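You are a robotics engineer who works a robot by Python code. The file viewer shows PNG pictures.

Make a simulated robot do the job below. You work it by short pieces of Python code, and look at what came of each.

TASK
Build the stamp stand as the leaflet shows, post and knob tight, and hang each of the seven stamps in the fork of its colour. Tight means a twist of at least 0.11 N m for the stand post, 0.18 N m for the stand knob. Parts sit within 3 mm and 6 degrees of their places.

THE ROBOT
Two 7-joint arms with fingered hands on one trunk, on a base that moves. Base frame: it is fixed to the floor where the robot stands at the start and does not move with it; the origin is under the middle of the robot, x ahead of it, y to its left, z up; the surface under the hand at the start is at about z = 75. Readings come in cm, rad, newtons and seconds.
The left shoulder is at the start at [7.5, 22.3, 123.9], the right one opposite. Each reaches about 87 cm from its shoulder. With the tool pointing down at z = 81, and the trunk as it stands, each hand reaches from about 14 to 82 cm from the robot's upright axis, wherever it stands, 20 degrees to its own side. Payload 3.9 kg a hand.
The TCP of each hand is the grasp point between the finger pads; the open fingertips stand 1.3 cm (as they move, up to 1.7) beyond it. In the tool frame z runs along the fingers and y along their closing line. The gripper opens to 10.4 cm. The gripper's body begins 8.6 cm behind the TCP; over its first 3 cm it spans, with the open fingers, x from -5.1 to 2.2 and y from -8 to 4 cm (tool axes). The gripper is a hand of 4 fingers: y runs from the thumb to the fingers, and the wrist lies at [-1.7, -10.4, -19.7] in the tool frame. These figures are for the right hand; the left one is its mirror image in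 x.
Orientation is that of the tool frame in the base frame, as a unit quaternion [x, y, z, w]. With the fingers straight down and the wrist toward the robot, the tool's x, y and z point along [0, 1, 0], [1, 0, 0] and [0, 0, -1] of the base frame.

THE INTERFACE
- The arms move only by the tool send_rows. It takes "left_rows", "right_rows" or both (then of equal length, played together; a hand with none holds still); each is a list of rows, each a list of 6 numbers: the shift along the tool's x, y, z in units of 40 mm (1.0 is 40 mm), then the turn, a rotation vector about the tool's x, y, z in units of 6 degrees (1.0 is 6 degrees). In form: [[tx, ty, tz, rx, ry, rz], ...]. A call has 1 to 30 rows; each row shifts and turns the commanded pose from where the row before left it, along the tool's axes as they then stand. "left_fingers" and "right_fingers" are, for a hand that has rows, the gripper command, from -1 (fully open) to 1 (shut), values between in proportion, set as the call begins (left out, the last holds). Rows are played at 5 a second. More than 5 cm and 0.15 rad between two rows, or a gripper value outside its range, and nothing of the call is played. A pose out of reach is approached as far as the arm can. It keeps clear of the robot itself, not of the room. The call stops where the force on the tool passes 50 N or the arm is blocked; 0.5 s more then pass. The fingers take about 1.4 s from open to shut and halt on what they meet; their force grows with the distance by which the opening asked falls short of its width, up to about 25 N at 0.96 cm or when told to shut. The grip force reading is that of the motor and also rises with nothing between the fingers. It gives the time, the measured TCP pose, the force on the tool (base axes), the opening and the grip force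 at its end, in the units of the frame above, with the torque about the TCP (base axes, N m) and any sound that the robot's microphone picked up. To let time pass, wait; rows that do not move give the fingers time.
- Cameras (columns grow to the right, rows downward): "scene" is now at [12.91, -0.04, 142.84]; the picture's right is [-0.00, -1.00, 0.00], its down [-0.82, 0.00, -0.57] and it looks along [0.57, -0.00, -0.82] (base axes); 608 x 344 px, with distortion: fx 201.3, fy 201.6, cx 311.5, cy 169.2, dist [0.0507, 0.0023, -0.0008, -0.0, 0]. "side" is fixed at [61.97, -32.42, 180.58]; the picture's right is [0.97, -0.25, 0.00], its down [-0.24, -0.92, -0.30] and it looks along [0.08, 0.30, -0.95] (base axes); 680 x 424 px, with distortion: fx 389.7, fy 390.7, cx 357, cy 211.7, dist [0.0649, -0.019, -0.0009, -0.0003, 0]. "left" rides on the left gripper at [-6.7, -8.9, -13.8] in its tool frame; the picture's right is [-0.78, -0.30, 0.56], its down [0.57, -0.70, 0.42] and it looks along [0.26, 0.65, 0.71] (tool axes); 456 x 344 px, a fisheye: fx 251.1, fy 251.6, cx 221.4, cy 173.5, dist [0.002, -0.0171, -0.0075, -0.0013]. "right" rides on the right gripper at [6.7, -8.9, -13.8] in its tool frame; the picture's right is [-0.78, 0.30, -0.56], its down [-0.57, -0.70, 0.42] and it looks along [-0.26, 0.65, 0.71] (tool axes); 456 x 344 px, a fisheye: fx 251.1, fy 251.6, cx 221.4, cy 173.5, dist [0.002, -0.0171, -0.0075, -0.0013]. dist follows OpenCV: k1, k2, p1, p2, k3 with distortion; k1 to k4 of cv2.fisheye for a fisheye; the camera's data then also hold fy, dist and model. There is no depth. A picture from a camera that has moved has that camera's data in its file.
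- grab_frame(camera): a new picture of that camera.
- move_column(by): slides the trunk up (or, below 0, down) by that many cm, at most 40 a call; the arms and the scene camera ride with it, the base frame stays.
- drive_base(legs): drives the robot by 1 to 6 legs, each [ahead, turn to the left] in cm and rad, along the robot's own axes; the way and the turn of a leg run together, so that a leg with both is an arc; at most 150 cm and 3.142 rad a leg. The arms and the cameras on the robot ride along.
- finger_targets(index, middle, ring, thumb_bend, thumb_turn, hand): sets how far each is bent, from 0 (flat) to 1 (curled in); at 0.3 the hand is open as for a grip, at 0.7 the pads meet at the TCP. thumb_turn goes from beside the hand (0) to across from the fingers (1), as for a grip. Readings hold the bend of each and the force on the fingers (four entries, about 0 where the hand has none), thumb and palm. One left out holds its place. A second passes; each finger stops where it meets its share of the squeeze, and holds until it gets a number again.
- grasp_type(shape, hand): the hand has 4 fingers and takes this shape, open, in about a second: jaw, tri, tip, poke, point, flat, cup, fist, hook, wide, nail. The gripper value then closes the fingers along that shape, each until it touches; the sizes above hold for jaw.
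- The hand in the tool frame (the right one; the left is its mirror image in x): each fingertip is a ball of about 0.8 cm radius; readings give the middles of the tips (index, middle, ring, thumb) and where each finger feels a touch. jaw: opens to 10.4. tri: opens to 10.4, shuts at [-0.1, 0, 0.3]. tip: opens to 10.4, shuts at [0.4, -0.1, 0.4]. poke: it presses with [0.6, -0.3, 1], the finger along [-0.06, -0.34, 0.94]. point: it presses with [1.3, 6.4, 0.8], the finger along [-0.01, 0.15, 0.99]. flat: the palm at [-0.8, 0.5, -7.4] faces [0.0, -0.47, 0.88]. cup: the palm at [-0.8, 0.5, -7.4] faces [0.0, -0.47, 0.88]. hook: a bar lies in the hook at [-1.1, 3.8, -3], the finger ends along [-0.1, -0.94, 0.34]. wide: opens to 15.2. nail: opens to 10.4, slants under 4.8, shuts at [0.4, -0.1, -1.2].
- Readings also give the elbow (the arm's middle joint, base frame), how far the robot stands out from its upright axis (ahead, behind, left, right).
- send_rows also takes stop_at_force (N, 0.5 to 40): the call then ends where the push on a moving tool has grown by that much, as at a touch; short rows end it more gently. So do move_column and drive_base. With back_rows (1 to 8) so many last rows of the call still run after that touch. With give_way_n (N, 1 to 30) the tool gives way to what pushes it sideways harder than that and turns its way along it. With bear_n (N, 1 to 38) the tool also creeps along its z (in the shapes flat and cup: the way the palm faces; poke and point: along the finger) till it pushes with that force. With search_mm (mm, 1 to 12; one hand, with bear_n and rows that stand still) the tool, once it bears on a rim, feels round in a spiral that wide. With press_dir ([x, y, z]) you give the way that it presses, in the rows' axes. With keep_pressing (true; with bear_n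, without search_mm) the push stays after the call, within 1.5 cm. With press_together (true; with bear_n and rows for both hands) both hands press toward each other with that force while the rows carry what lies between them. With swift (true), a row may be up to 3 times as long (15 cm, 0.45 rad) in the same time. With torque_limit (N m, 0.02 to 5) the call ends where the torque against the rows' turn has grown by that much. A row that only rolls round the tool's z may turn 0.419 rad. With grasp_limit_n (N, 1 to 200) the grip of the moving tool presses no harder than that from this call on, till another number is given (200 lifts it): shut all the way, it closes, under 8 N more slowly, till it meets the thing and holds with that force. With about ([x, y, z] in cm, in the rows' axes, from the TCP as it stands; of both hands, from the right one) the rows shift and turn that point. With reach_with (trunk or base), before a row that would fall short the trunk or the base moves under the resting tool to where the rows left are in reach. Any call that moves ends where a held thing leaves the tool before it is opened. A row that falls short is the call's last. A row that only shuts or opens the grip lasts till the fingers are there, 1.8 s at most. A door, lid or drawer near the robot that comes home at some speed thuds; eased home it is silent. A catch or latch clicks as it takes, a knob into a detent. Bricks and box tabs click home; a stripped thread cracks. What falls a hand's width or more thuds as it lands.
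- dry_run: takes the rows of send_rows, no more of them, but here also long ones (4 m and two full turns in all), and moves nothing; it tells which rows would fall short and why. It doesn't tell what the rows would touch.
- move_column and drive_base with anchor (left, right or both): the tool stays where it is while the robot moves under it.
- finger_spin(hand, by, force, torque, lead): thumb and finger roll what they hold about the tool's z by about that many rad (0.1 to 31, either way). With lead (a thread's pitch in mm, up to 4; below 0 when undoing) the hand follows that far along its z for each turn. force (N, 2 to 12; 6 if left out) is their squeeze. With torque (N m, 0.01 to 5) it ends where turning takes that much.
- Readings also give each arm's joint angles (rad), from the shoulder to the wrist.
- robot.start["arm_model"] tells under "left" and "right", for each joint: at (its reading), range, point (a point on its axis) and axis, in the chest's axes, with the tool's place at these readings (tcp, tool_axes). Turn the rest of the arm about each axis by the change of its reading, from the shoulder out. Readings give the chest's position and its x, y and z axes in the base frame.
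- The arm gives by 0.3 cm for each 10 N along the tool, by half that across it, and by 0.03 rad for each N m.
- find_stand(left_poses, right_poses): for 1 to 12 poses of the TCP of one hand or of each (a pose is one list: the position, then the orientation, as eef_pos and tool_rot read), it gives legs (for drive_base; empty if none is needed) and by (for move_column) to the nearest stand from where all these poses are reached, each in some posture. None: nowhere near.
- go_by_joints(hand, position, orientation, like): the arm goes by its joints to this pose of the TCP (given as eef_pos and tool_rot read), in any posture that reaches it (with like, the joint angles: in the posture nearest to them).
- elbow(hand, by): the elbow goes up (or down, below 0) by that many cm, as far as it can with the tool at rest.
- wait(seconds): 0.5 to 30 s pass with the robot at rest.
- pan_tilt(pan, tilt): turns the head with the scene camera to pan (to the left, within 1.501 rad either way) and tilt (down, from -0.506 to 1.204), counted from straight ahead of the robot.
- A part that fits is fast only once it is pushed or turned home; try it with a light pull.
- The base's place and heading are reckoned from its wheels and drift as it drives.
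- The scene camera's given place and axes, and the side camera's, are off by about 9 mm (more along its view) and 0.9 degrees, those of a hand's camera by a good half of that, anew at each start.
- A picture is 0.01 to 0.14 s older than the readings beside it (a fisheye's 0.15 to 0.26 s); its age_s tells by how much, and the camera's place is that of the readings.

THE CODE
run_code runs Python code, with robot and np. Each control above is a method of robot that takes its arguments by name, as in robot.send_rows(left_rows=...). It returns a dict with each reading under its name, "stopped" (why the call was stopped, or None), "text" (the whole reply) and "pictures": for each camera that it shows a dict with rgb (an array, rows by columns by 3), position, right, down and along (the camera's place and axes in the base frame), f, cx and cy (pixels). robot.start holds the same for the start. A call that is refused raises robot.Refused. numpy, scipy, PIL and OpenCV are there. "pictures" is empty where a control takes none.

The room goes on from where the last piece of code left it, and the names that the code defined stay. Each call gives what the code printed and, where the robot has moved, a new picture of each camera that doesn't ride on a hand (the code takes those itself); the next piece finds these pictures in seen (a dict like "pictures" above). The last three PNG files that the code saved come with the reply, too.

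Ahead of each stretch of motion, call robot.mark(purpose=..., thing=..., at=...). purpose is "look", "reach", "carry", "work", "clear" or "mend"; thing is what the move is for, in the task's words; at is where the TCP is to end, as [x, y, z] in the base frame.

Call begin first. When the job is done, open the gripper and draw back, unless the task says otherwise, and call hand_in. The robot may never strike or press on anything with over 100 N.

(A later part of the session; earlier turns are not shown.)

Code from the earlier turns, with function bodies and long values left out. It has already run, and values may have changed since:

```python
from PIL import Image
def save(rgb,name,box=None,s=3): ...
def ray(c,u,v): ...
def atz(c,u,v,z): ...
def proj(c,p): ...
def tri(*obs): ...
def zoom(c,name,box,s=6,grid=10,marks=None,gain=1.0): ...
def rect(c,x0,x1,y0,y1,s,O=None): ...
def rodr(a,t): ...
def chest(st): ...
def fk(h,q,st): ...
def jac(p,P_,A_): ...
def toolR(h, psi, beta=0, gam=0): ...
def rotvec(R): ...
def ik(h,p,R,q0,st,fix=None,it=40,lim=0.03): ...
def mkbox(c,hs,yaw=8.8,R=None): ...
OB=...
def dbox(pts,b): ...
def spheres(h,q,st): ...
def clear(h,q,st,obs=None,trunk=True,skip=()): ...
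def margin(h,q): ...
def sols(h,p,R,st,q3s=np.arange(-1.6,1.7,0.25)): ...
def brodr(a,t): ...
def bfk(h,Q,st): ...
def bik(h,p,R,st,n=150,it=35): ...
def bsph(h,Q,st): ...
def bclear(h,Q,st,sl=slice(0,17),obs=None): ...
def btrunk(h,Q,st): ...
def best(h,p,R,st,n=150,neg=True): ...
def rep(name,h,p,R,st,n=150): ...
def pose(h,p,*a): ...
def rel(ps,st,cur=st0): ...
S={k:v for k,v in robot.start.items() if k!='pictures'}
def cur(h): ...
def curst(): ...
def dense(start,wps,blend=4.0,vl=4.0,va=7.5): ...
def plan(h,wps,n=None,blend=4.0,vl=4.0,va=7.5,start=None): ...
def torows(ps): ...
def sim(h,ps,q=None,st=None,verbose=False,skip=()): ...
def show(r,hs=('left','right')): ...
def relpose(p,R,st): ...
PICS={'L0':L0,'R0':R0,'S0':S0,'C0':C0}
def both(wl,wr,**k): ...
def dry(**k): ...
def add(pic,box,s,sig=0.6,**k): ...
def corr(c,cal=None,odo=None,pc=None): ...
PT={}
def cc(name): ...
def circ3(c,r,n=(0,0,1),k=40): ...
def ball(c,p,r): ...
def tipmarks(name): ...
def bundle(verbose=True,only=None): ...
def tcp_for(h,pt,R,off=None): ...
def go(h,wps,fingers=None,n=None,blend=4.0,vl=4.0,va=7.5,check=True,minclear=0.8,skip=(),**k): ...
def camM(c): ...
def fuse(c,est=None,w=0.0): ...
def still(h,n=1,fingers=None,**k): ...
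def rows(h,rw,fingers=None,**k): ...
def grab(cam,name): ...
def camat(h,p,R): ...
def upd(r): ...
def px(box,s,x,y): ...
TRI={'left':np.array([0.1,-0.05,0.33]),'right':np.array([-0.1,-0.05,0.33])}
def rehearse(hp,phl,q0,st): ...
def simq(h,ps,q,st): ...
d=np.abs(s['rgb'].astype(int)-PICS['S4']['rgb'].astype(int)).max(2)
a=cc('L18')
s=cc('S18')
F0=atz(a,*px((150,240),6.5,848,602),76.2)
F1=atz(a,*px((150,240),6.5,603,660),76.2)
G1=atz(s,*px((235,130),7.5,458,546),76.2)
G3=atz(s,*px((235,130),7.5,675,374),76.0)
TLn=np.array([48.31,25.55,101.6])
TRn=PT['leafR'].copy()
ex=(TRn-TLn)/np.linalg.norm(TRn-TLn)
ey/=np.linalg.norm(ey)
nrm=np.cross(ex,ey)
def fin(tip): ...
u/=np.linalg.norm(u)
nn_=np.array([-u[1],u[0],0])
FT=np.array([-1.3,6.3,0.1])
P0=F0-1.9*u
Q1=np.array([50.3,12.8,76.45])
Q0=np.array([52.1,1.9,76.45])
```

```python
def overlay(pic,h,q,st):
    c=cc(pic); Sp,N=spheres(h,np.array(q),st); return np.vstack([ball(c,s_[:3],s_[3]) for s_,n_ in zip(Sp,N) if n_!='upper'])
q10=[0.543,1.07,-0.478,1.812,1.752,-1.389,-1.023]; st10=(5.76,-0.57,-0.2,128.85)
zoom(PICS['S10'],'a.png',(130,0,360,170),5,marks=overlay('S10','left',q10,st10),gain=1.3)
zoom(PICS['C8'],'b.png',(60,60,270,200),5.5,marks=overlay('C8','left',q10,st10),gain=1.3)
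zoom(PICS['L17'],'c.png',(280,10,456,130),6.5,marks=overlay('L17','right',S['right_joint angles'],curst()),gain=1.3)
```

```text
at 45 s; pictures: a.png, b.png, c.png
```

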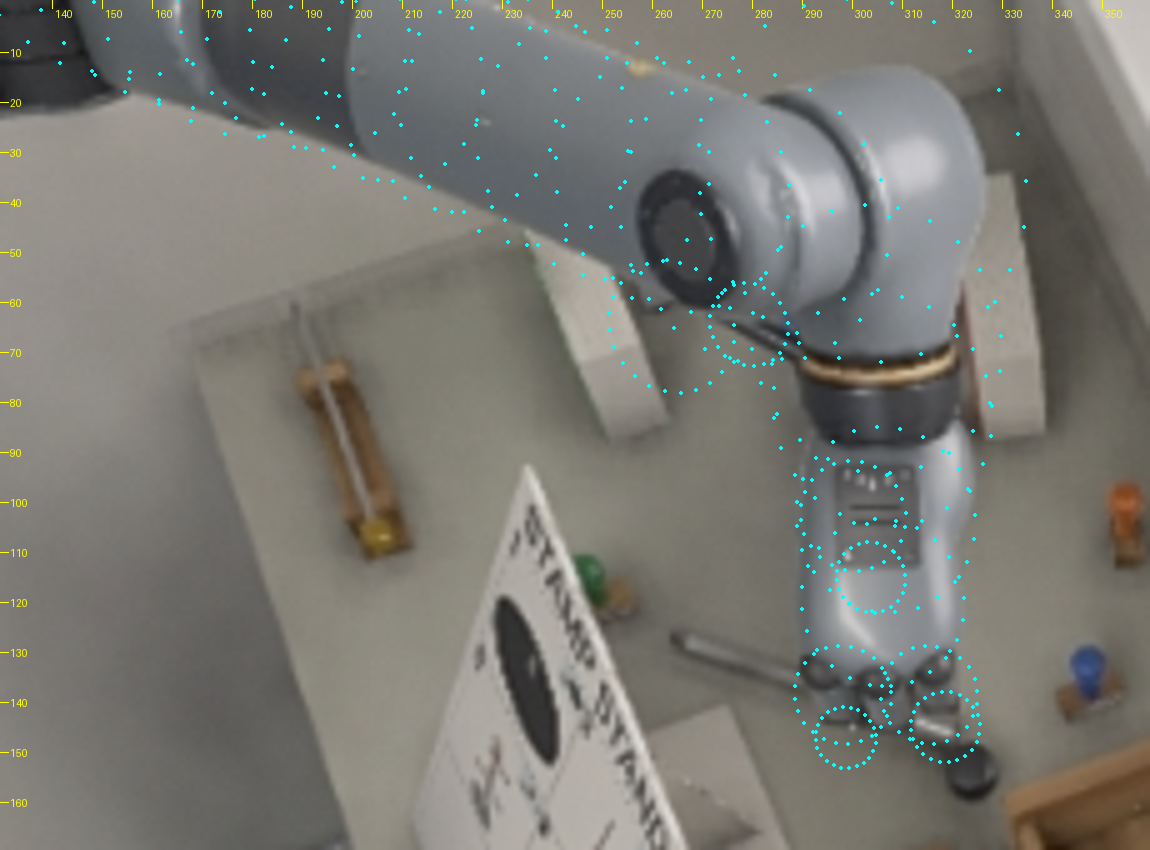

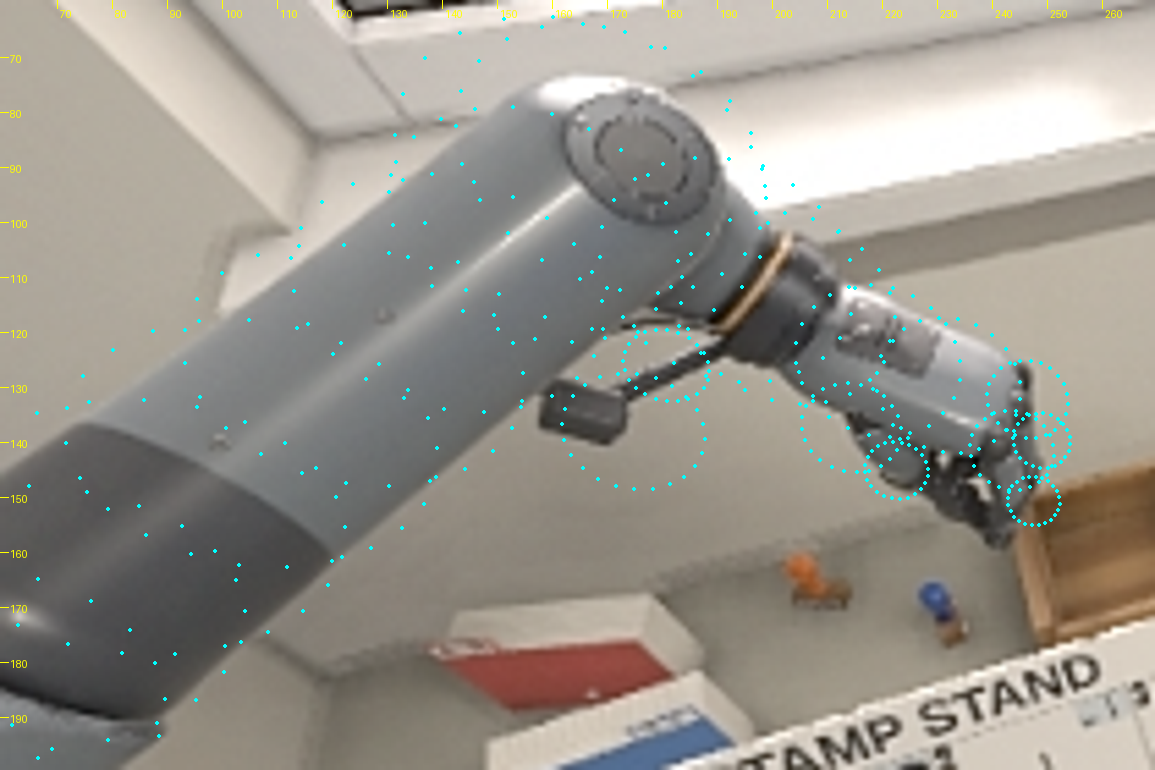

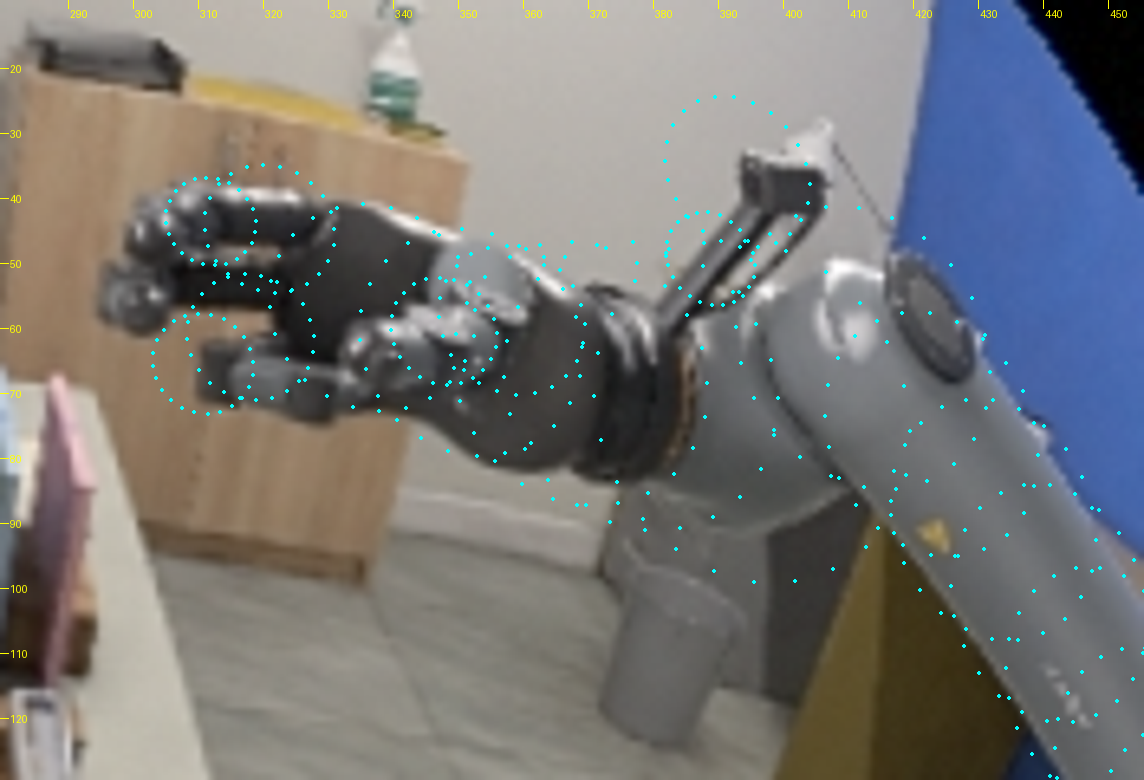

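```python
robot.mark(purpose='mend',thing='stand post',at=[51.5,3,76.6])
r=upd(robot.grasp_type(shape='point',hand='left')); print(S['left_fingertips'],S['left_bend'])
BODY=[[7.1,-9.8,-14.7,2.0],[3.5,-8.2,-14.8,1.2],[-1.7,-5.5,-13.2,3.9],[-1.5,-2.5,-10.8,3.3],[0,0.5,-9.2,2.3],[-2.8,0.3,-9.4,2.3],[1.1,3.0,-7.2,1.3],[-1.1,3,-7.2,1.3],[-3.4,2.6,-7.6,1.3],[0.3,-4.0,-7.8,2.0]]
CM=[[-1.1,3.1,-3.0,1.1],[-1.1,1,-2.7,0.9],[-1.1,-0.3,-4.3,0.8]]; CR=[[-3.4,2.9,-3.6,1.1],[-3.2,0.8,-3.3,.9],[-3,-0.6,-5.1,0.8]]
def fing(x,w): return [[x,2.9+0.42*w,-3.6,1.15],[x,1.6+0.75*w,-1.4,1.0]]
def thumb(w): return [[0.1,-3.0-0.4*w,-4.4,1.4],[0,-1.5-0.75*w,-1.8,1.1]]
def handmodel(shape,w=1.8):
    if shape=='point': return np.array(BODY+CM+CR+[[1.2,4.6,-4.5,1.1],[1.3,5.8,-2,1.0],[1.2,-3.3,-3.6,1.3],[1.8,0,-3.4,0.9]])
    if shape=='poke': return np.array(BODY+CM+CR+[[1.0,3.0,-3.3,1.15],[1.2,-3.6,-3.9,1.4],[1.8,0,-3.4,0.9]])
    if shape=='tip': return np.array(BODY+CM+CR+fing(1,w)+thumb(w))
    if shape=='tri': return np.array(BODY+CR+fing(1,w)+fing(-1.1,w)+thumb(w))
    return np.array(BODY+fing(1,w)+fing(-1.1,w)+fing(-3.3,w)+thumb(w))
HM={'left':handmodel('point'),'right':handmodel('tri',2.6)}
def bsph(h,Q,st):
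    p,R,P_,A_,fe=bfk(h,Q,st); S_=[];rad=[]
    for t in np.linspace(0.3,1,5): S_.append(P_[:,1]*(1-t)+P_[:,3]*t);rad.append(5.)
    a5=A_[:,4]*np.sign(np.sum(A_[:,4]*(fe-P_[:,4]),1))[:,None]
    for t in np.linspace(0,33,10): S_.append(fe-a5*t);rad.append(4.5 if t>22 else 4.1)
    S_+= [P_[:,5],P_[:,6]]; rad+=[5.0,4.0]
    hs=HM[h].copy()
    if h=='left': hs[:,0]*=-1
    for s_ in hs: S_.append(p+R@s_[:3]); rad.append(s_[3])
    return np.stack(S_,1),np.array(rad)
def spheres(h,q,st):
    S_,rad=bsph(h,np.array(q,float)[None],st); return np.c_[S_[0],rad],['upper']*5+['fore']*10+['wrist']*2+['hand%d'%i for i in range(len(rad)-17)]
def swivel(h,q,st,dz):
    q=np.array(q,float); p,R,P_,A_,fe=fk(h,q,st); z0=P_[3][2]
    for i in range(400):
        pp,RR,P_,A_,fe=fk(h,q,st)
        if (P_[3][2]-z0)*np.sign(dz)>=abs(dz): break
        nv=np.linalg.svd(jac(pp,P_,A_))[2][-1]; g=(np.cross(A_[:3],P_[3]-P_[:3])[:,2])@nv[:3]
        if abs(g)<0.3: break
        q,_=ik(h,p,R,q+0.02*nv*np.sign(g*dz),st)
    return q
FT=np.array(S['left_fingertips'][0]); 
def ft(tip,psi,be=0,ga=0): R=toolR('left',psi,be,ga); return (np.array(tip,float)-R@FT,R)
P0=F0-1.7*u; P0[2]=76.4; P1=F0+(3.0-0.65)*u; P1[2]=76.4
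st=curst()
psA=plan('left',[ft((58,5,104),-120),ft((55,4,97),-145,5)]); qA=sim('left',psA)
for dz in (0,3,6):
    qB=swivel('left',qA,st,dz) if dz else qA; print(dz,qB.round(2),fk('left',qB,st)[2][3].round(1))
    psB=plan('left',[ft((50.5,2.8,86),-145,5),ft(P0+[0,0,3],-145,5),ft(P0,-145,5)],start=psA[-1],vl=2.5,blend=2); qC=sim('left',psB,q=qB)
    psC=plan('left',[ft(P1,-140,3)],start=psB[-1],vl=0.5); qD=sim('left',psC,q=qC)
    Q0=F0+(3+1.5)*u-2.1*nn_; Q0[2]=76.4
    psD=plan('left',[ft(P1-0.4*u-2*nn_,-125),ft(Q0,-118)],start=psC[-1],vl=1,blend=0.7); qE=sim('left',psD,q=qD)
    psE=plan('left',[ft((50.5,6,76.4),-125),ft((50.2,9.5,76.4),-135),ft((50.4,13.2,76.4),-145)],start=psD[-1],vl=1); qF=sim('left',psE,q=qE)
```

```text
[[-1.35, 6.43, -0.08], [1.05, -0.76, -5.06], [2.97, -0.95, -5.6], [-1.99, 3.29, -2.71]] [0.28, 0.97, 0.97, 0.95, 0.83]
left sim: rows 14 maxerr 0.0 worst (3.3, 'leaflet', 'hand17') at 12 end q [ 0.83  0.73 -0.78  1.36  1.7  -1.75 -1.63] elb [ 42.  29. 121.] minmargin (0.26, 6)
0 [ 0.83  0.73 -0.78  1.36  1.7  -1.75 -1.63] [ 42.5  29.3 120.6]
left sim: rows 11 maxerr 0.01 worst (-1.7, 'leaflet', 'fore') at 10 end q [ 0.61  0.5  -0.98  1.16  1.49 -1.4  -1.79] elb [ 38.  26. 113.] minmargin (0.28, 6)
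left sim: rows 10 maxerr 0.0 worst (-1.6, 'leaflet', 'fore') at 0 end q [ 0.63  0.52 -0.93  1.06  1.53 -1.39 -1.86] elb [ 38.  26. 113.] minmargin (0.6, 6)
left sim: rows 6 maxerr 0.02 worst (-1.3, 'leaflet', 'fore') at 2 end q [ 0.48  0.63 -0.82  1.23  1.53 -1.17 -1.6 ] elb [ 35.  30. 113.] minmargin (0.66, 6)
left sim: rows 10 maxerr 0.01 worst (-1.0, 'leaflet', 'fore') at 0 end q [ 0.58  0.66 -0.88  1.04  1.58 -1.45 -2.11] elb [ 38.  30. 114.] minmargin (0.56, 6)
3 [ 0.94  0.81 -0.97  1.36  1.85 -1.64 -1.65] [ 43.7  30.1 123.7]
left sim: rows 11 maxerr 0.01 worst (-0.6, 'leaflet', 'fore') at 10 end q [ 0.7   0.56 -1.15  1.17  1.65 -1.31 -1.79] elb [ 40.  26. 115.] minmargin (0.39, 6)
left sim: rows 10 maxerr 0.0 worst (-0.5, 'leaflet', 'fore') at 0 end q [ 0.71  0.57 -1.1   1.06  1.69 -1.3  -1.86] elb [ 40.  26. 115.] minmargin (0.7, 6)
left sim: rows 6 maxerr 0.02 worst (0.1, 'leaflet', 'fore') at 2 end q [ 0.59  0.71 -1.02  1.24  1.7  -1.06 -1.6 ] elb [ 38.  31. 115.] minmargin (0.75, 6)
left sim: rows 10 maxerr 0.01 worst (0.5, 'leaflet', 'fore') at 0 end q [ 0.66  0.71 -1.05  1.04  1.73 -1.37 -2.12] elb [ 39.  31. 116.] minmargin (0.64, 6)
6 [ 1.06  0.86 -1.17  1.35  2.   -1.54 -1.69] [ 44.7  30.1 126.7]
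left sim: rows 11 maxerr 0.01 worst (0.4, 'leaflet', 'fore') at 10 end q [ 0.81  0.59 -1.33  1.16  1.81 -1.21 -1.81] elb [ 41.  26. 117.] minmargin (0.49, 6)
left sim: rows 10 maxerr 0.01 worst (0.5, 'leaflet', 'fore') at 0 end q [ 0.8   0.6  -1.28  1.05  1.85 -1.22 -1.88] elb [ 41.  26. 117.] minmargin (0.79, 6)
left sim: rows 6 maxerr 0.02 worst (1.3, 'sleeve', 'hand14') at 5 end q [ 0.71  0.76 -1.22  1.23  1.88 -0.96 -1.63] elb [ 40.  31. 118.] minmargin (0.84, 6)
left sim: rows 10 maxerr 0.01 worst (1.5, 'sleeve', 'hand14') at 0 end q [ 0.75  0.75 -1.23  1.04  1.88 -1.29 -2.14] elb [ 40.  30. 118.] minmargin (0.71, 6)
at 47 s; pictures: scene, side
```

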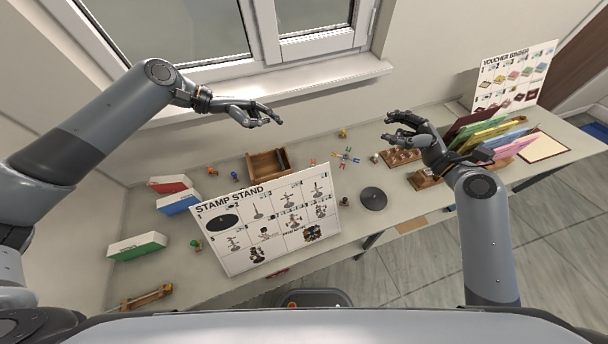

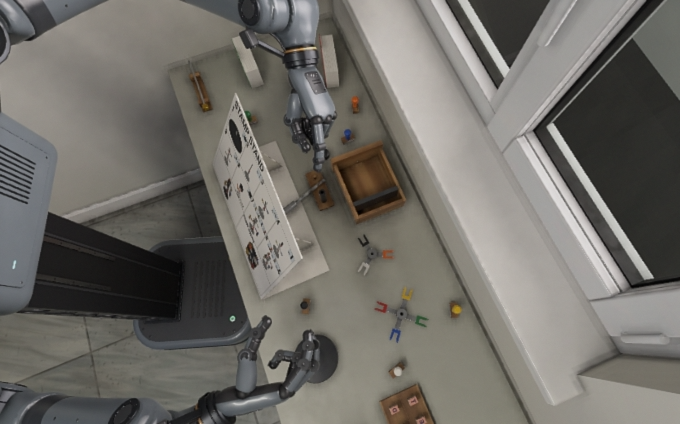

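```python
HM['left']=np.array(BODY+CM+CR+[[1.2,4.6,-4.5,1.1],[1.3,5.8,-2,1.0],[1.3,-2.0,-4.0,1.4],[1.7,0.8,-3.0,1.1],[2,3.3,-2.7,0.9]])
for dz in (10,13,16):
    qB=swivel('left',qA,st,dz) if dz else qA; print(dz,qB.round(2),fk('left',qB,st)[2][3].round(1))
    qC=sim('left',psB,q=qB); qD=sim('left',psC,q=qC); qE=sim('left',psD,q=qD); qF=sim('left',psE,q=qE)
```

```text
10 [ 1.24  0.88 -1.45  1.33  2.2  -1.42 -1.77] [ 46.   29.1 130.8]
left sim: rows 11 maxerr 0.01 worst (1.5, 'leaflet', 'fore') at 10 end q [ 0.95  0.6  -1.58  1.14  2.04 -1.1  -1.86] elb [ 44.  25. 120.] minmargin (0.61, 6)
left sim: rows 10 maxerr 0.01 worst (1.6, 'leaflet', 'fore') at 0 end q [ 0.93  0.61 -1.52  1.03  2.09 -1.12 -1.94] elb [ 43.  25. 120.] minmargin (0.78, 5)
left sim: rows 6 maxerr 0.02 worst (1.3, 'sleeve', 'hand14') at 5 end q [ 0.88  0.78 -1.49  1.21  2.14 -0.84 -1.72] elb [ 42.  30. 121.] minmargin (0.72, 5)
left sim: rows 10 maxerr 0.02 worst (1.1, 'finL', 'hand20') at 9 end q [ 0.88  0.76 -1.48  1.02  2.1  -1.2  -2.2 ] elb [ 42.  30. 120.] minmargin (0.72, 5)
13 [ 1.39  0.87 -1.68  1.31  2.37 -1.34 -1.85] [ 46.7  27.5 133.7]
left sim: rows 11 maxerr 0.01 worst (2.1, 'leaflet', 'fore') at 10 end q [ 1.07  0.57 -1.76  1.12  2.24 -1.02 -1.93] elb [ 45.  23. 122.] minmargin (0.5, 5)
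left sim: rows 10 maxerr 0.01 worst (2.3, 'leaflet', 'fore') at 0 end q [ 1.03  0.59 -1.71  1.    2.28 -1.06 -2.  ] elb [ 45.  24. 121.] minmargin (0.58, 5)
left sim: rows 6 maxerr 0.02 worst (1.3, 'sleeve', 'hand14') at 5 end q [ 1.    0.76 -1.69  1.17  2.37 -0.78 -1.81] elb [ 44.  28. 123.] minmargin (0.49, 5)
left sim: rows 10 maxerr 0.01 worst (1.1, 'finL', 'hand20') at 9 end q [ 0.97  0.74 -1.67  0.99  2.28 -1.14 -2.25] elb [ 44.  28. 122.] minmargin (0.5, 5)
16 [ 1.54  0.8  -1.94  1.26  2.59 -1.27 -1.96] [ 47.4  24.9 136.7]
left sim: rows 11 maxerr 0.01 worst (2.3, 'table', 'hand17') at 10 end q [ 1.18  0.51 -1.97  1.07  2.49 -0.97 -2.04] elb [ 46.  20. 124.] minmargin (0.28, 5)
left sim: rows 10 maxerr 0.01 worst (2.3, 'table', 'hand17') at 0 end q [ 1.13  0.54 -1.92  0.96  2.52 -1.01 -2.1 ] elb [ 46.  22. 123.] minmargin (0.34, 5)
left sim: rows 6 maxerr 0.02 worst (1.3, 'sleeve', 'hand14') at 5 end q [ 1.12  0.7  -1.91  1.12  2.64 -0.74 -1.95] elb [ 45.  26. 124.] minmargin (0.22, 5)
left sim: rows 10 maxerr 0.02 worst (1.1, 'finL', 'hand20') at 9 end q [ 1.08  0.7  -1.89  0.95  2.5  -1.1  -2.34] elb [ 45.  26. 123.] minmargin (0.22, 5)
at 47 s; pictures: none, as the robot has not moved
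```

```python
robot.mark(purpose='mend',thing='stand post',at=ft(P0,-145,5)[0].tolist())
go('left',[ft((58,5,104),-120),ft((55,4,97),-145,5)])
r=upd(robot.elbow(hand='left',by=134.8-S['left_elbow'][2])); show(r,('left',))
go('left',[ft((50.5,2.8,86),-145,5),ft((47.3,1.9,81.5),-145,5)],vl=2.5,blend=2,minclear=1.8)
a=grab('left','L19'); print(S['left_fingertips'])
zoom(a,'a.png',(120,60,400,344),4,marks=np.vstack([tipmarks('L19')[:24],proj(a,[F0,F1,G3,P0,P1])]),gain=1.3)
```

```text
clear (3.3, 'leaflet', 'hand17')
t 50.4 stopped None
left [61.1   6.52 97.08] psi -144.9 z [-0.045  0.064 -0.997] F [-0.7, 0.3, -0.8] T [-0.01, 0.04, -0.03] w 0.03 gf 0.1 ff [0.0, 0.0, 0.1, 0.1, 0.0, 0.0]
   q [ 0.829  0.719 -0.771  1.354  1.698 -1.751 -1.63 ] elb [42.41, 29.29, 120.58] (3.4, 'leaflet', 'hand17') chest z 133.18
   left joints allow a turn about the tool's z of : [1.745, -3.316]
t 52.1 stopped None
left [61.1   6.47 97.07] psi -145.1 z [-0.045  0.064 -0.997] F [0.2, 0.1, 0.4] T [-0.03, 0.01, -0.01] w 0.03 gf 0.1 ff [0.1, 0.1, 0.0, 0.0, 0.0, 0.2]
   q [ 1.414  0.855 -1.716  1.292  2.402 -1.326 -1.866] elb [46.78, 27.19, 134.21] (3.3, 'leaflet', 'hand17') chest z 133.25
clear (3.5, 'leaflet', 'hand16')
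t 54.3 stopped None
left [53.29  4.61 81.22] psi -145.1 z [-0.051  0.074 -0.996] F [1.2, -0.6, 0.0] T [-0.02, 0.01, -0.02] w 0.03 gf 0.1 ff [0.0, 0.1, 0.0, 0.0, 0.0, 0.0]
   q [ 1.18   0.679 -1.799  1.26   2.302 -1.044 -1.897] elb [46.1, 24.76, 125.98] (4.6, 'leaflet', 'hand6') chest z 133.02
   left joints allow a turn about the tool's z of : [1.92, -1.571]
[[-1.32, 6.25, 0.0], [1.1, -0.63, -5.67], [3.05, -0.98, -6.07], [-1.96, 3.03, -2.59]]
at 54 s; pictures: scene, side, a.png
```

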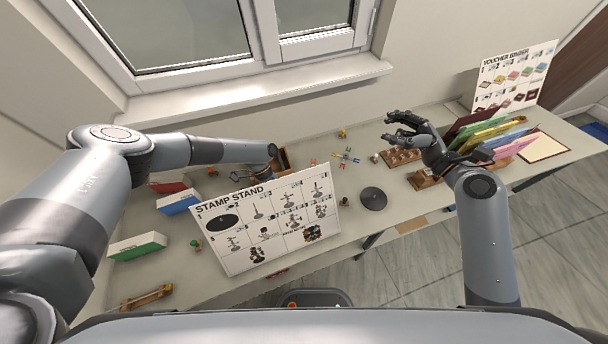

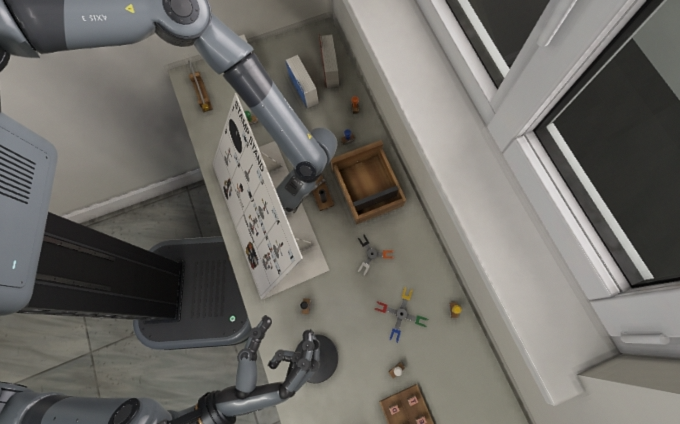

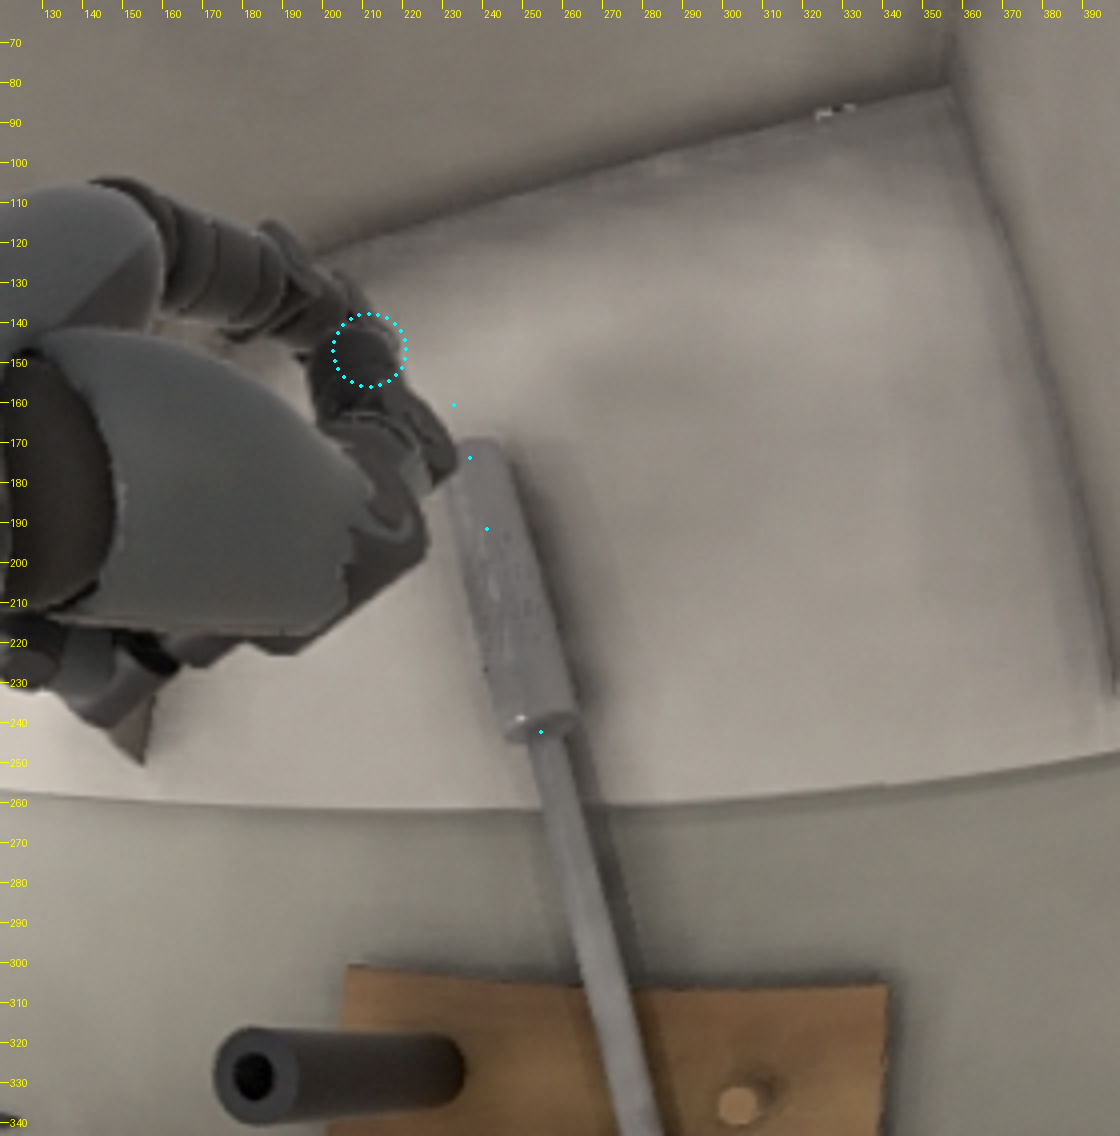

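```python
a=cc('L19'); B=(120,60)
F0=atz(a,*px(B,4,473,452),76.15); F1=atz(a,*px(B,4,541,727),76.15); F2=atz(a,*px(B,4,641,1128),76.1)
u=F2-F0; u[2]=0; u/=np.linalg.norm(u); nn_=np.array([-u[1],u[0],0]); print(F0,F1,F2,np.linalg.norm(F1-F0),np.degrees(np.arctan2(u[1],u[0])),'thin end',F0+18.7*u,'peg',atz(a,*px(B,4,738,1105),76.45))
FT=np.array([-1.33,6.33,-0.03])
P0=F0-1.6*u; P0[2]=76.35; P1=F0+(2.8-0.65)*u; P1[2]=76.35
robot.mark(purpose='mend',thing='stand post',at=ft(P1,-142,4)[0].tolist())
r=go('left',[ft(P0+[0,0,2.3],-145,5),ft(P0,-145,5)],vl=1.2,blend=0.8,minclear=1.5,stop_at_force=4)
assert r['stopped'] is None
r=go('left',[ft(P1,-142,4)],vl=0.45,blend=0.1,minclear=1.2,stop_at_force=4)
a=grab('left','L20')
zoom(a,'a.png',(120,60,400,344),4,marks=np.vstack([tipmarks('L20')[:24],proj(a,[F0+2.8*u,F1+2.8*u])]),gain=1.3)
```

```text
[47.0385467   2.02943091 76.15      ] [53.96745906  5.34825011 76.15      ] [61.92450858  9.30967379 76.1       ] 7.682733061175424 26.06176269290578 thin end [63.83714896 10.24508439 76.15      ] peg [61.06799055 11.1282645  76.45      ]
clear (2.0, 'leaflet', 'fore')
t 56.9 stopped None
left [51.42  3.77 76.12] psi -145.0 z [-0.054  0.073 -0.996] F [0.4, -1.3, 0.8] T [0.02, 0.05, 0.0] w 0.03 gf 0.0 ff [0.0, 0.0, 0.0, 0.0, 0.1, 0.1]
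   q [ 1.082  0.562 -1.792  1.117  2.274 -1.016 -1.941] elb [45.09, 22.61, 122.14] (2.0, 'leaflet', 'fore') chest z 133.0
   left joints allow a turn about the tool's z of : [1.92, -1.571]
clear (2.1, 'leaflet', 'fore')
t 59.4 stopped None
left [54.84  5.92 76.32] psi -142.3 z [-0.042  0.052 -0.998] F [-0.7, -1.1, 1.0] T [-0.03, -0.01, -0.02] w 9.59 gf 0.0 ff [0.7, 0.0, 0.0, 0.0, 0.0, 0.0]
   q [ 1.056  0.562 -1.742  0.983  2.306 -1.077 -2.025] elb [44.9, 23.29, 121.61] (2.4, 'table', 'hand17') chest z 133.09
   left_touch : [[-1.22, 5.46, -0.6], None, None, None]
   left joints allow a turn about the tool's z of : [1.745, -1.571]
at 59 s; pictures: scene, side, a.png
```

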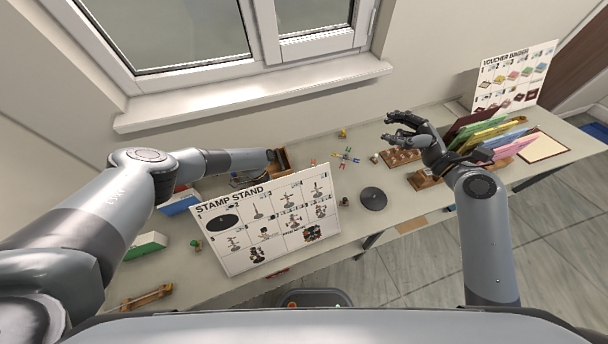

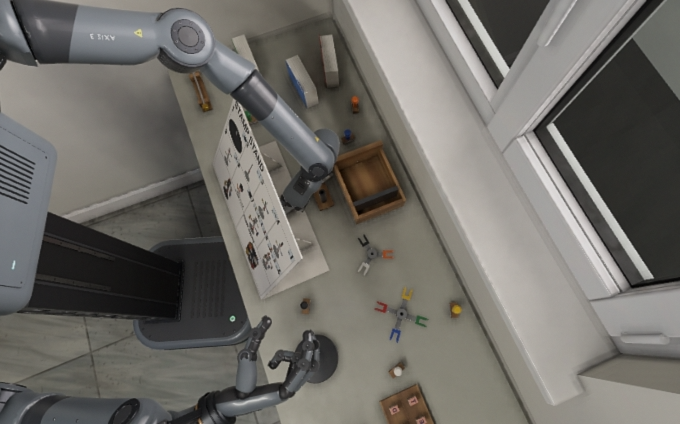

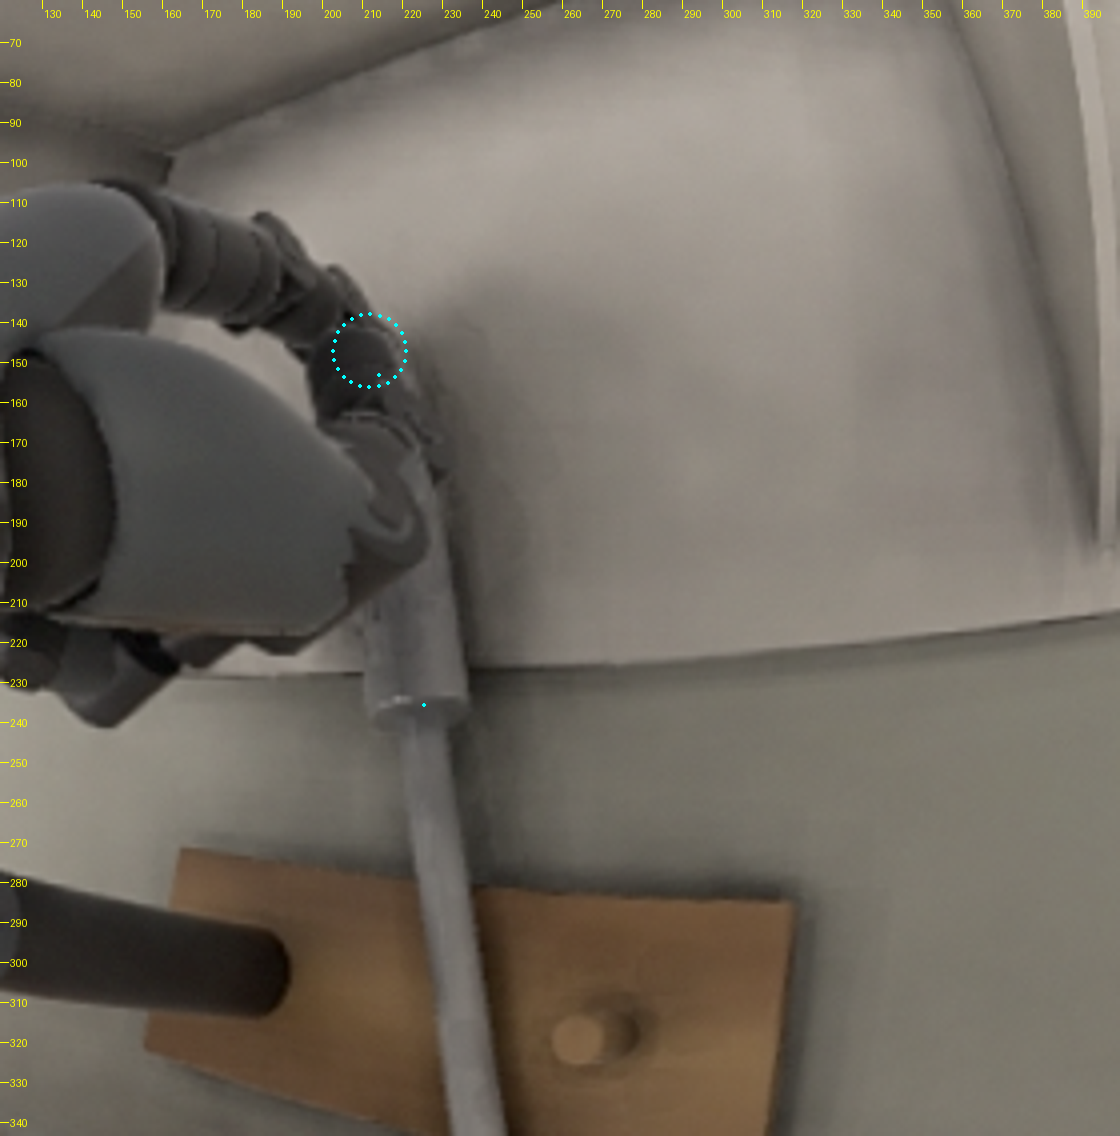

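```python
a=cc('L20')
F1=atz(a,*px(B,4,418,712),76.15); F2=atz(a,*px(B,4,479,1128),76.1); peg=atz(a,*px(B,4,578,1040),76.45)
u=F2-F1; u[2]=0; u/=np.linalg.norm(u); nn_=np.array([-u[1],u[0],0]); F0=F1-7.7*u; print(F0,F1,F0+18.7*u,np.degrees(np.arctan2(u[1],u[0])),peg)
def arc(hd,rad=11.0):
    uu=np.array([np.cos(np.radians(hd)),np.sin(np.radians(hd)),0]); n2=np.array([-uu[1],uu[0],0])
    p=peg-0.72*n2-rad*uu-1.6*n2; p[2]=76.4; return p
p,R=cur('left'); tip0=p+R@FT; print(tip0,[arc(h_).round(1) for h_ in (30,15,0,-10,-20)])
Q0=F0+1.9*u-2.1*nn_; Q0[2]=76.4
for psiE in (-145,-155):
  psD=plan('left',[ft(tip0-0.5*u-0.3*nn_,-138,2),ft(tip0-0.3*u-2.2*nn_,-128),ft(Q0,-119)],vl=1,blend=0.5); qE=sim('left',psD)
  wE=[ft(arc(30),-120),ft(arc(20),-123),ft(arc(10),-129),ft(arc(0),-136),ft(arc(-10),psiE+7),ft(arc(-20),psiE)]
  psE=plan('left',wE,start=psD[-1],vl=0.7,blend=0.7); qF=sim('left',psE,q=qE)
```

```text
[49.69832004  3.13391097 76.15      ] [56.6221407   6.50299208 76.15      ] [66.51331307 11.31596508 76.15      ] 25.9472196990277 [61.26488334 10.96629599 76.45      ]
[49.0235309   3.09307812 76.44609495] [array([52.9,  3.5, 76.4]), array([51.2,  5.9, 76.4]), array([50.3,  8.6, 76.4]), array([50. , 10.6, 76.4]), array([50.1, 12.5, 76.4])]
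left sim: rows 6 maxerr 0.02 worst (1.0, 'sleeve', 'hand15') at 5 end q [ 1.02  0.73 -1.72  1.14  2.41 -0.8  -1.85] elb [ 44.  28. 123.] minmargin (0.46, 5)
left sim: rows 14 maxerr 0.02 worst (0.8, 'sleeve', 'hand14') at 1 end q [ 1.    0.73 -1.71  1.    2.31 -1.13 -2.25] elb [ 44.  28. 122.] minmargin (0.45, 5)
left sim: rows 6 maxerr 0.02 worst (1.0, 'sleeve', 'hand15') at 5 end q [ 1.02  0.73 -1.72  1.14  2.41 -0.8  -1.85] elb [ 44.  28. 123.] minmargin (0.46, 5)
left sim: rows 13 maxerr 0.02 worst (0.8, 'sleeve', 'hand14') at 1 end q [ 1.01  0.65 -1.72  0.92  2.25 -1.21 -2.35] elb [ 44.  26. 122.] minmargin (0.45, 5)
at 59 s; pictures: none, as the robot has not moved
```

```python
Q0=F0+1.1*u-1.95*nn_; Q0[2]=76.4
wD=[ft(tip0-0.5*u-0.3*nn_,-137,2),ft(tip0-0.3*u-2.1*nn_,-124),ft(Q0,-116)]
wE=[ft(arc(30,12),-117),ft(arc(20,12),-121),ft(arc(10,11.7),-129),ft(arc(0,11.4),-137),ft(arc(-10,11.2),-143),ft(arc(-20,11),-149)]
psD=plan('left',wD,vl=1,blend=0.5); qE=sim('left',psD); psE=plan('left',wE,start=psD[-1],vl=0.6,blend=0.6); qF=sim('left',psE,q=qE)
robot.mark(purpose='mend',thing='stand post',at=wE[-1][0].tolist())
r=go('left',wD,vl=1,blend=0.5,minclear=1.0,stop_at_force=4); assert r['stopped'] is None
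r=go('left',wE,vl=0.6,blend=0.6,minclear=1.0,stop_at_force=4)
a=grab('left','L21')
zoom(a,'a.png',(100,60,400,344),3.8,marks=tipmarks('L21')[:24],gain=1.3)
```

```text
left sim: rows 6 maxerr 0.02 worst (2.0, 'sleeve', 'hand15') at 5 end q [ 1.03  0.77 -1.74  1.22  2.41 -0.72 -1.8 ] elb [ 44.  29. 123.] minmargin (0.45, 5)
left sim: rows 15 maxerr 0.02 worst (1.8, 'sleeve', 'hand14') at 1 end q [ 1.    0.7  -1.71  0.97  2.28 -1.16 -2.29] elb [ 44.  27. 122.] minmargin (0.45, 5)
clear (2.0, 'sleeve', 'hand15')
t 61.2 stopped None
left [55.37  7.14 76.37] psi -115.8 z [ 0.     0.002 -1.   ] F [0.5, -0.4, -1.1] T [-0.01, 0.01, 0.01] w 9.59 gf 0.0 ff [0.1, 0.0, 0.0, 0.1, 0.0, 0.1]
   q [ 1.038  0.789 -1.756  1.253  2.412 -0.702 -1.78 ] elb [43.83, 28.97, 123.66] (2.0, 'sleeve', 'hand15') chest z 132.76
   left joints allow a turn about the tool's z of : [2.269, -1.222]
clear (1.8, 'finL', 'hand20')
t 64.9 stopped None
left [56.41 14.67 76.45] psi -149.1 z [-0.002  0.001 -1.   ] F [-0.4, -0.5, -0.6] T [0.0, -0.02, -0.01] w 0.01 gf 0.1 ff [0.2, 0.0, 0.0, 0.0, 0.0, 0.1]
   q [ 1.004  0.7   -1.703  0.97   2.278 -1.166 -2.283] elb [44.14, 26.68, 121.7] (2.0, 'finL', 'hand20') chest z 133.11
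   left joints allow a turn about the tool's z of : [1.571, -1.92]
at 65 s; pictures: scene, side, a.png
```

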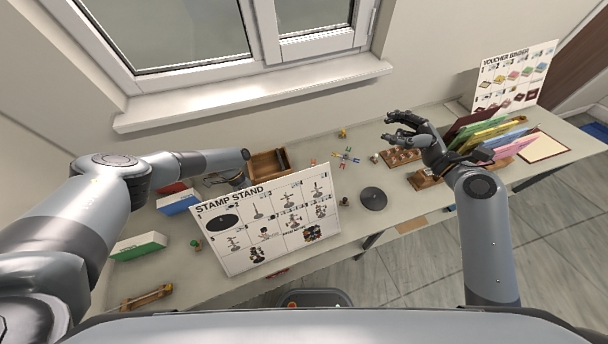

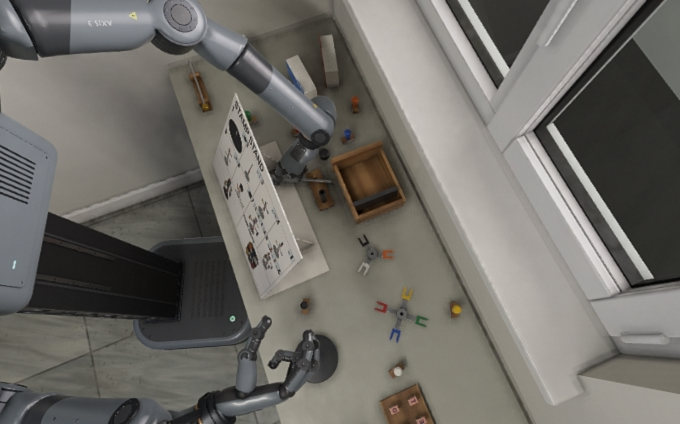

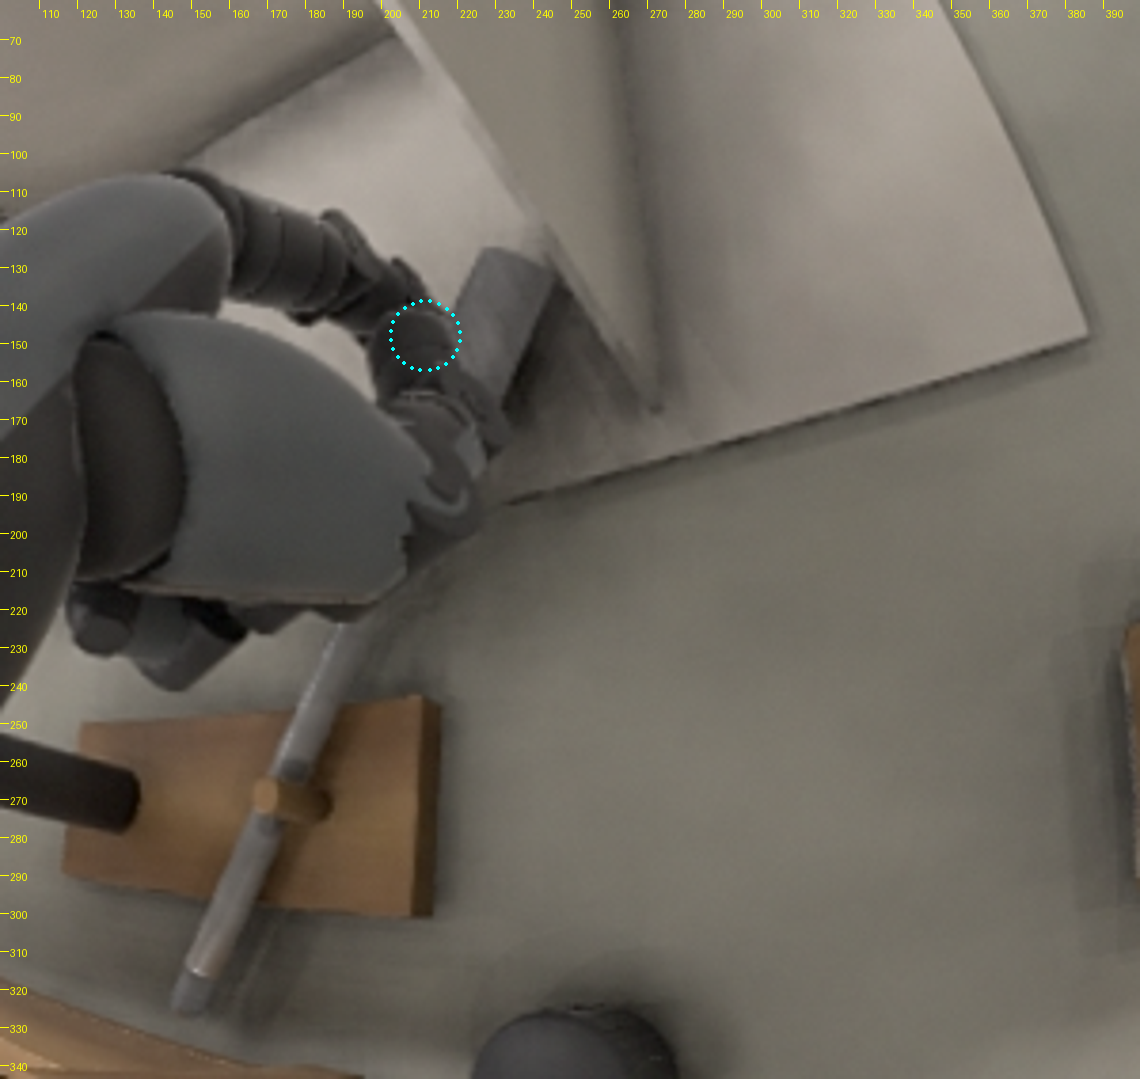

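```python
a=cc('L21'); B=(100,60)
F0=atz(a,*px(B,3.8,520,266),76.15); F3=atz(a,*px(B,3.8,187,1003),76.15); F2=atz(a,*px(B,3.8,338,640),76.15)
u=F3-F0; print(F0,F3,np.linalg.norm(u)); u/=np.linalg.norm(u); hd=np.degrees(np.arctan2(u[1],u[0])); print(hd,F0+5.9*u)
Rk=toolR('left',hd-90); gp=F0+5.9*u
p,R=cur('left')
robot.mark(purpose='mend',thing='stand post',at=[gp[0],gp[1],76.4])
go('left',[(p+[0.2,-0.6,2.5],R),((gp[0]+2.2,gp[1]+0.3,86),Rk)],vl=2,blend=1.5,minclear=1.0)
r=upd(robot.grasp_type(shape='tri',hand='left'))
HM['left']=handmodel('tri',1.8)
a=grab('left','L22')
zoom(a,'a.png',(140,120,400,344),4.4,marks=proj(a,[F0,F3,gp]),gain=1.3)
ps=plan('left',[(gp-Rk@TRI['left']+[0,0,4],Rk),(gp-Rk@TRI['left'],Rk)],vl=1.5); sim('left',ps,verbose=True)
```

```text
[48.88921798 14.47537459 76.15      ] [66.16043795  8.6477495  76.15      ] 18.227897665679123
-18.645334505467712 [54.47956085 12.5890908  76.15      ]
clear (2.2, 'finL', 'hand20')
t 67.0 stopped None
left [56.68 12.88 85.87] psi -108.4 z [ 0.005 -0.005 -1.   ] F [1.2, -0.4, -0.1] T [0.0, 0.02, 0.0] w 0.01 gf 0.1 ff [0.0, 0.0, 0.0, 0.1, 0.0, 0.0]
   q [ 1.185  1.141 -1.798  1.595  2.44  -0.679 -1.662] elb [42.37, 36.01, 131.5] (2.1, 'leaflet', 'hand0') chest z 132.87
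   left joints allow a turn about the tool's z of : [2.443, -1.222]
[56.4 12.9 85.2] [ 1.17  1.13 -1.79  1.58  2.44 -0.68 -1.68] 0.01 (2.3, 'leaflet', 'hand0')
[55.9 12.8 83.9] [ 1.14  1.11 -1.79  1.56  2.44 -0.66 -1.69] 0.0 (2.4, 'leaflet', 'hand0')
[55.4 12.7 82.6] [ 1.12  1.08 -1.79  1.54  2.44 -0.65 -1.7 ] 0.0 (2.7, 'leaflet', 'hand0')
[55.  12.7 81.3] [ 1.09  1.06 -1.79  1.51  2.44 -0.64 -1.72] 0.0 (3.2, 'leaflet', 'hand0')
[54.7 12.6 79.9] [ 1.06  1.03 -1.78  1.48  2.44 -0.63 -1.74] 0.0 (3.6, 'leaflet', 'hand0')
[54.4 12.6 78.6] [ 1.03  1.   -1.77  1.44  2.44 -0.63 -1.76] 0.0 (3.4, 'finL', 'hand18')
[54.4 12.6 77.2] [ 1.    0.97 -1.75  1.39  2.44 -0.63 -1.78] 0.0 (2.6, 'table', 'hand14')
[54.4 12.6 76.5] [ 0.98  0.95 -1.75  1.36  2.45 -0.64 -1.8 ] 0.02 (1.9, 'table', 'hand16')
left sim: rows 8 maxerr 0.02 worst (1.9, 'table', 'hand16') at 7 end q [ 0.98  0.95 -1.75  1.36  2.45 -0.64 -1.8 ] elb [ 42.  33. 125.] minmargin (0.42, 5)
at 68 s; pictures: scene, side, a.png
```

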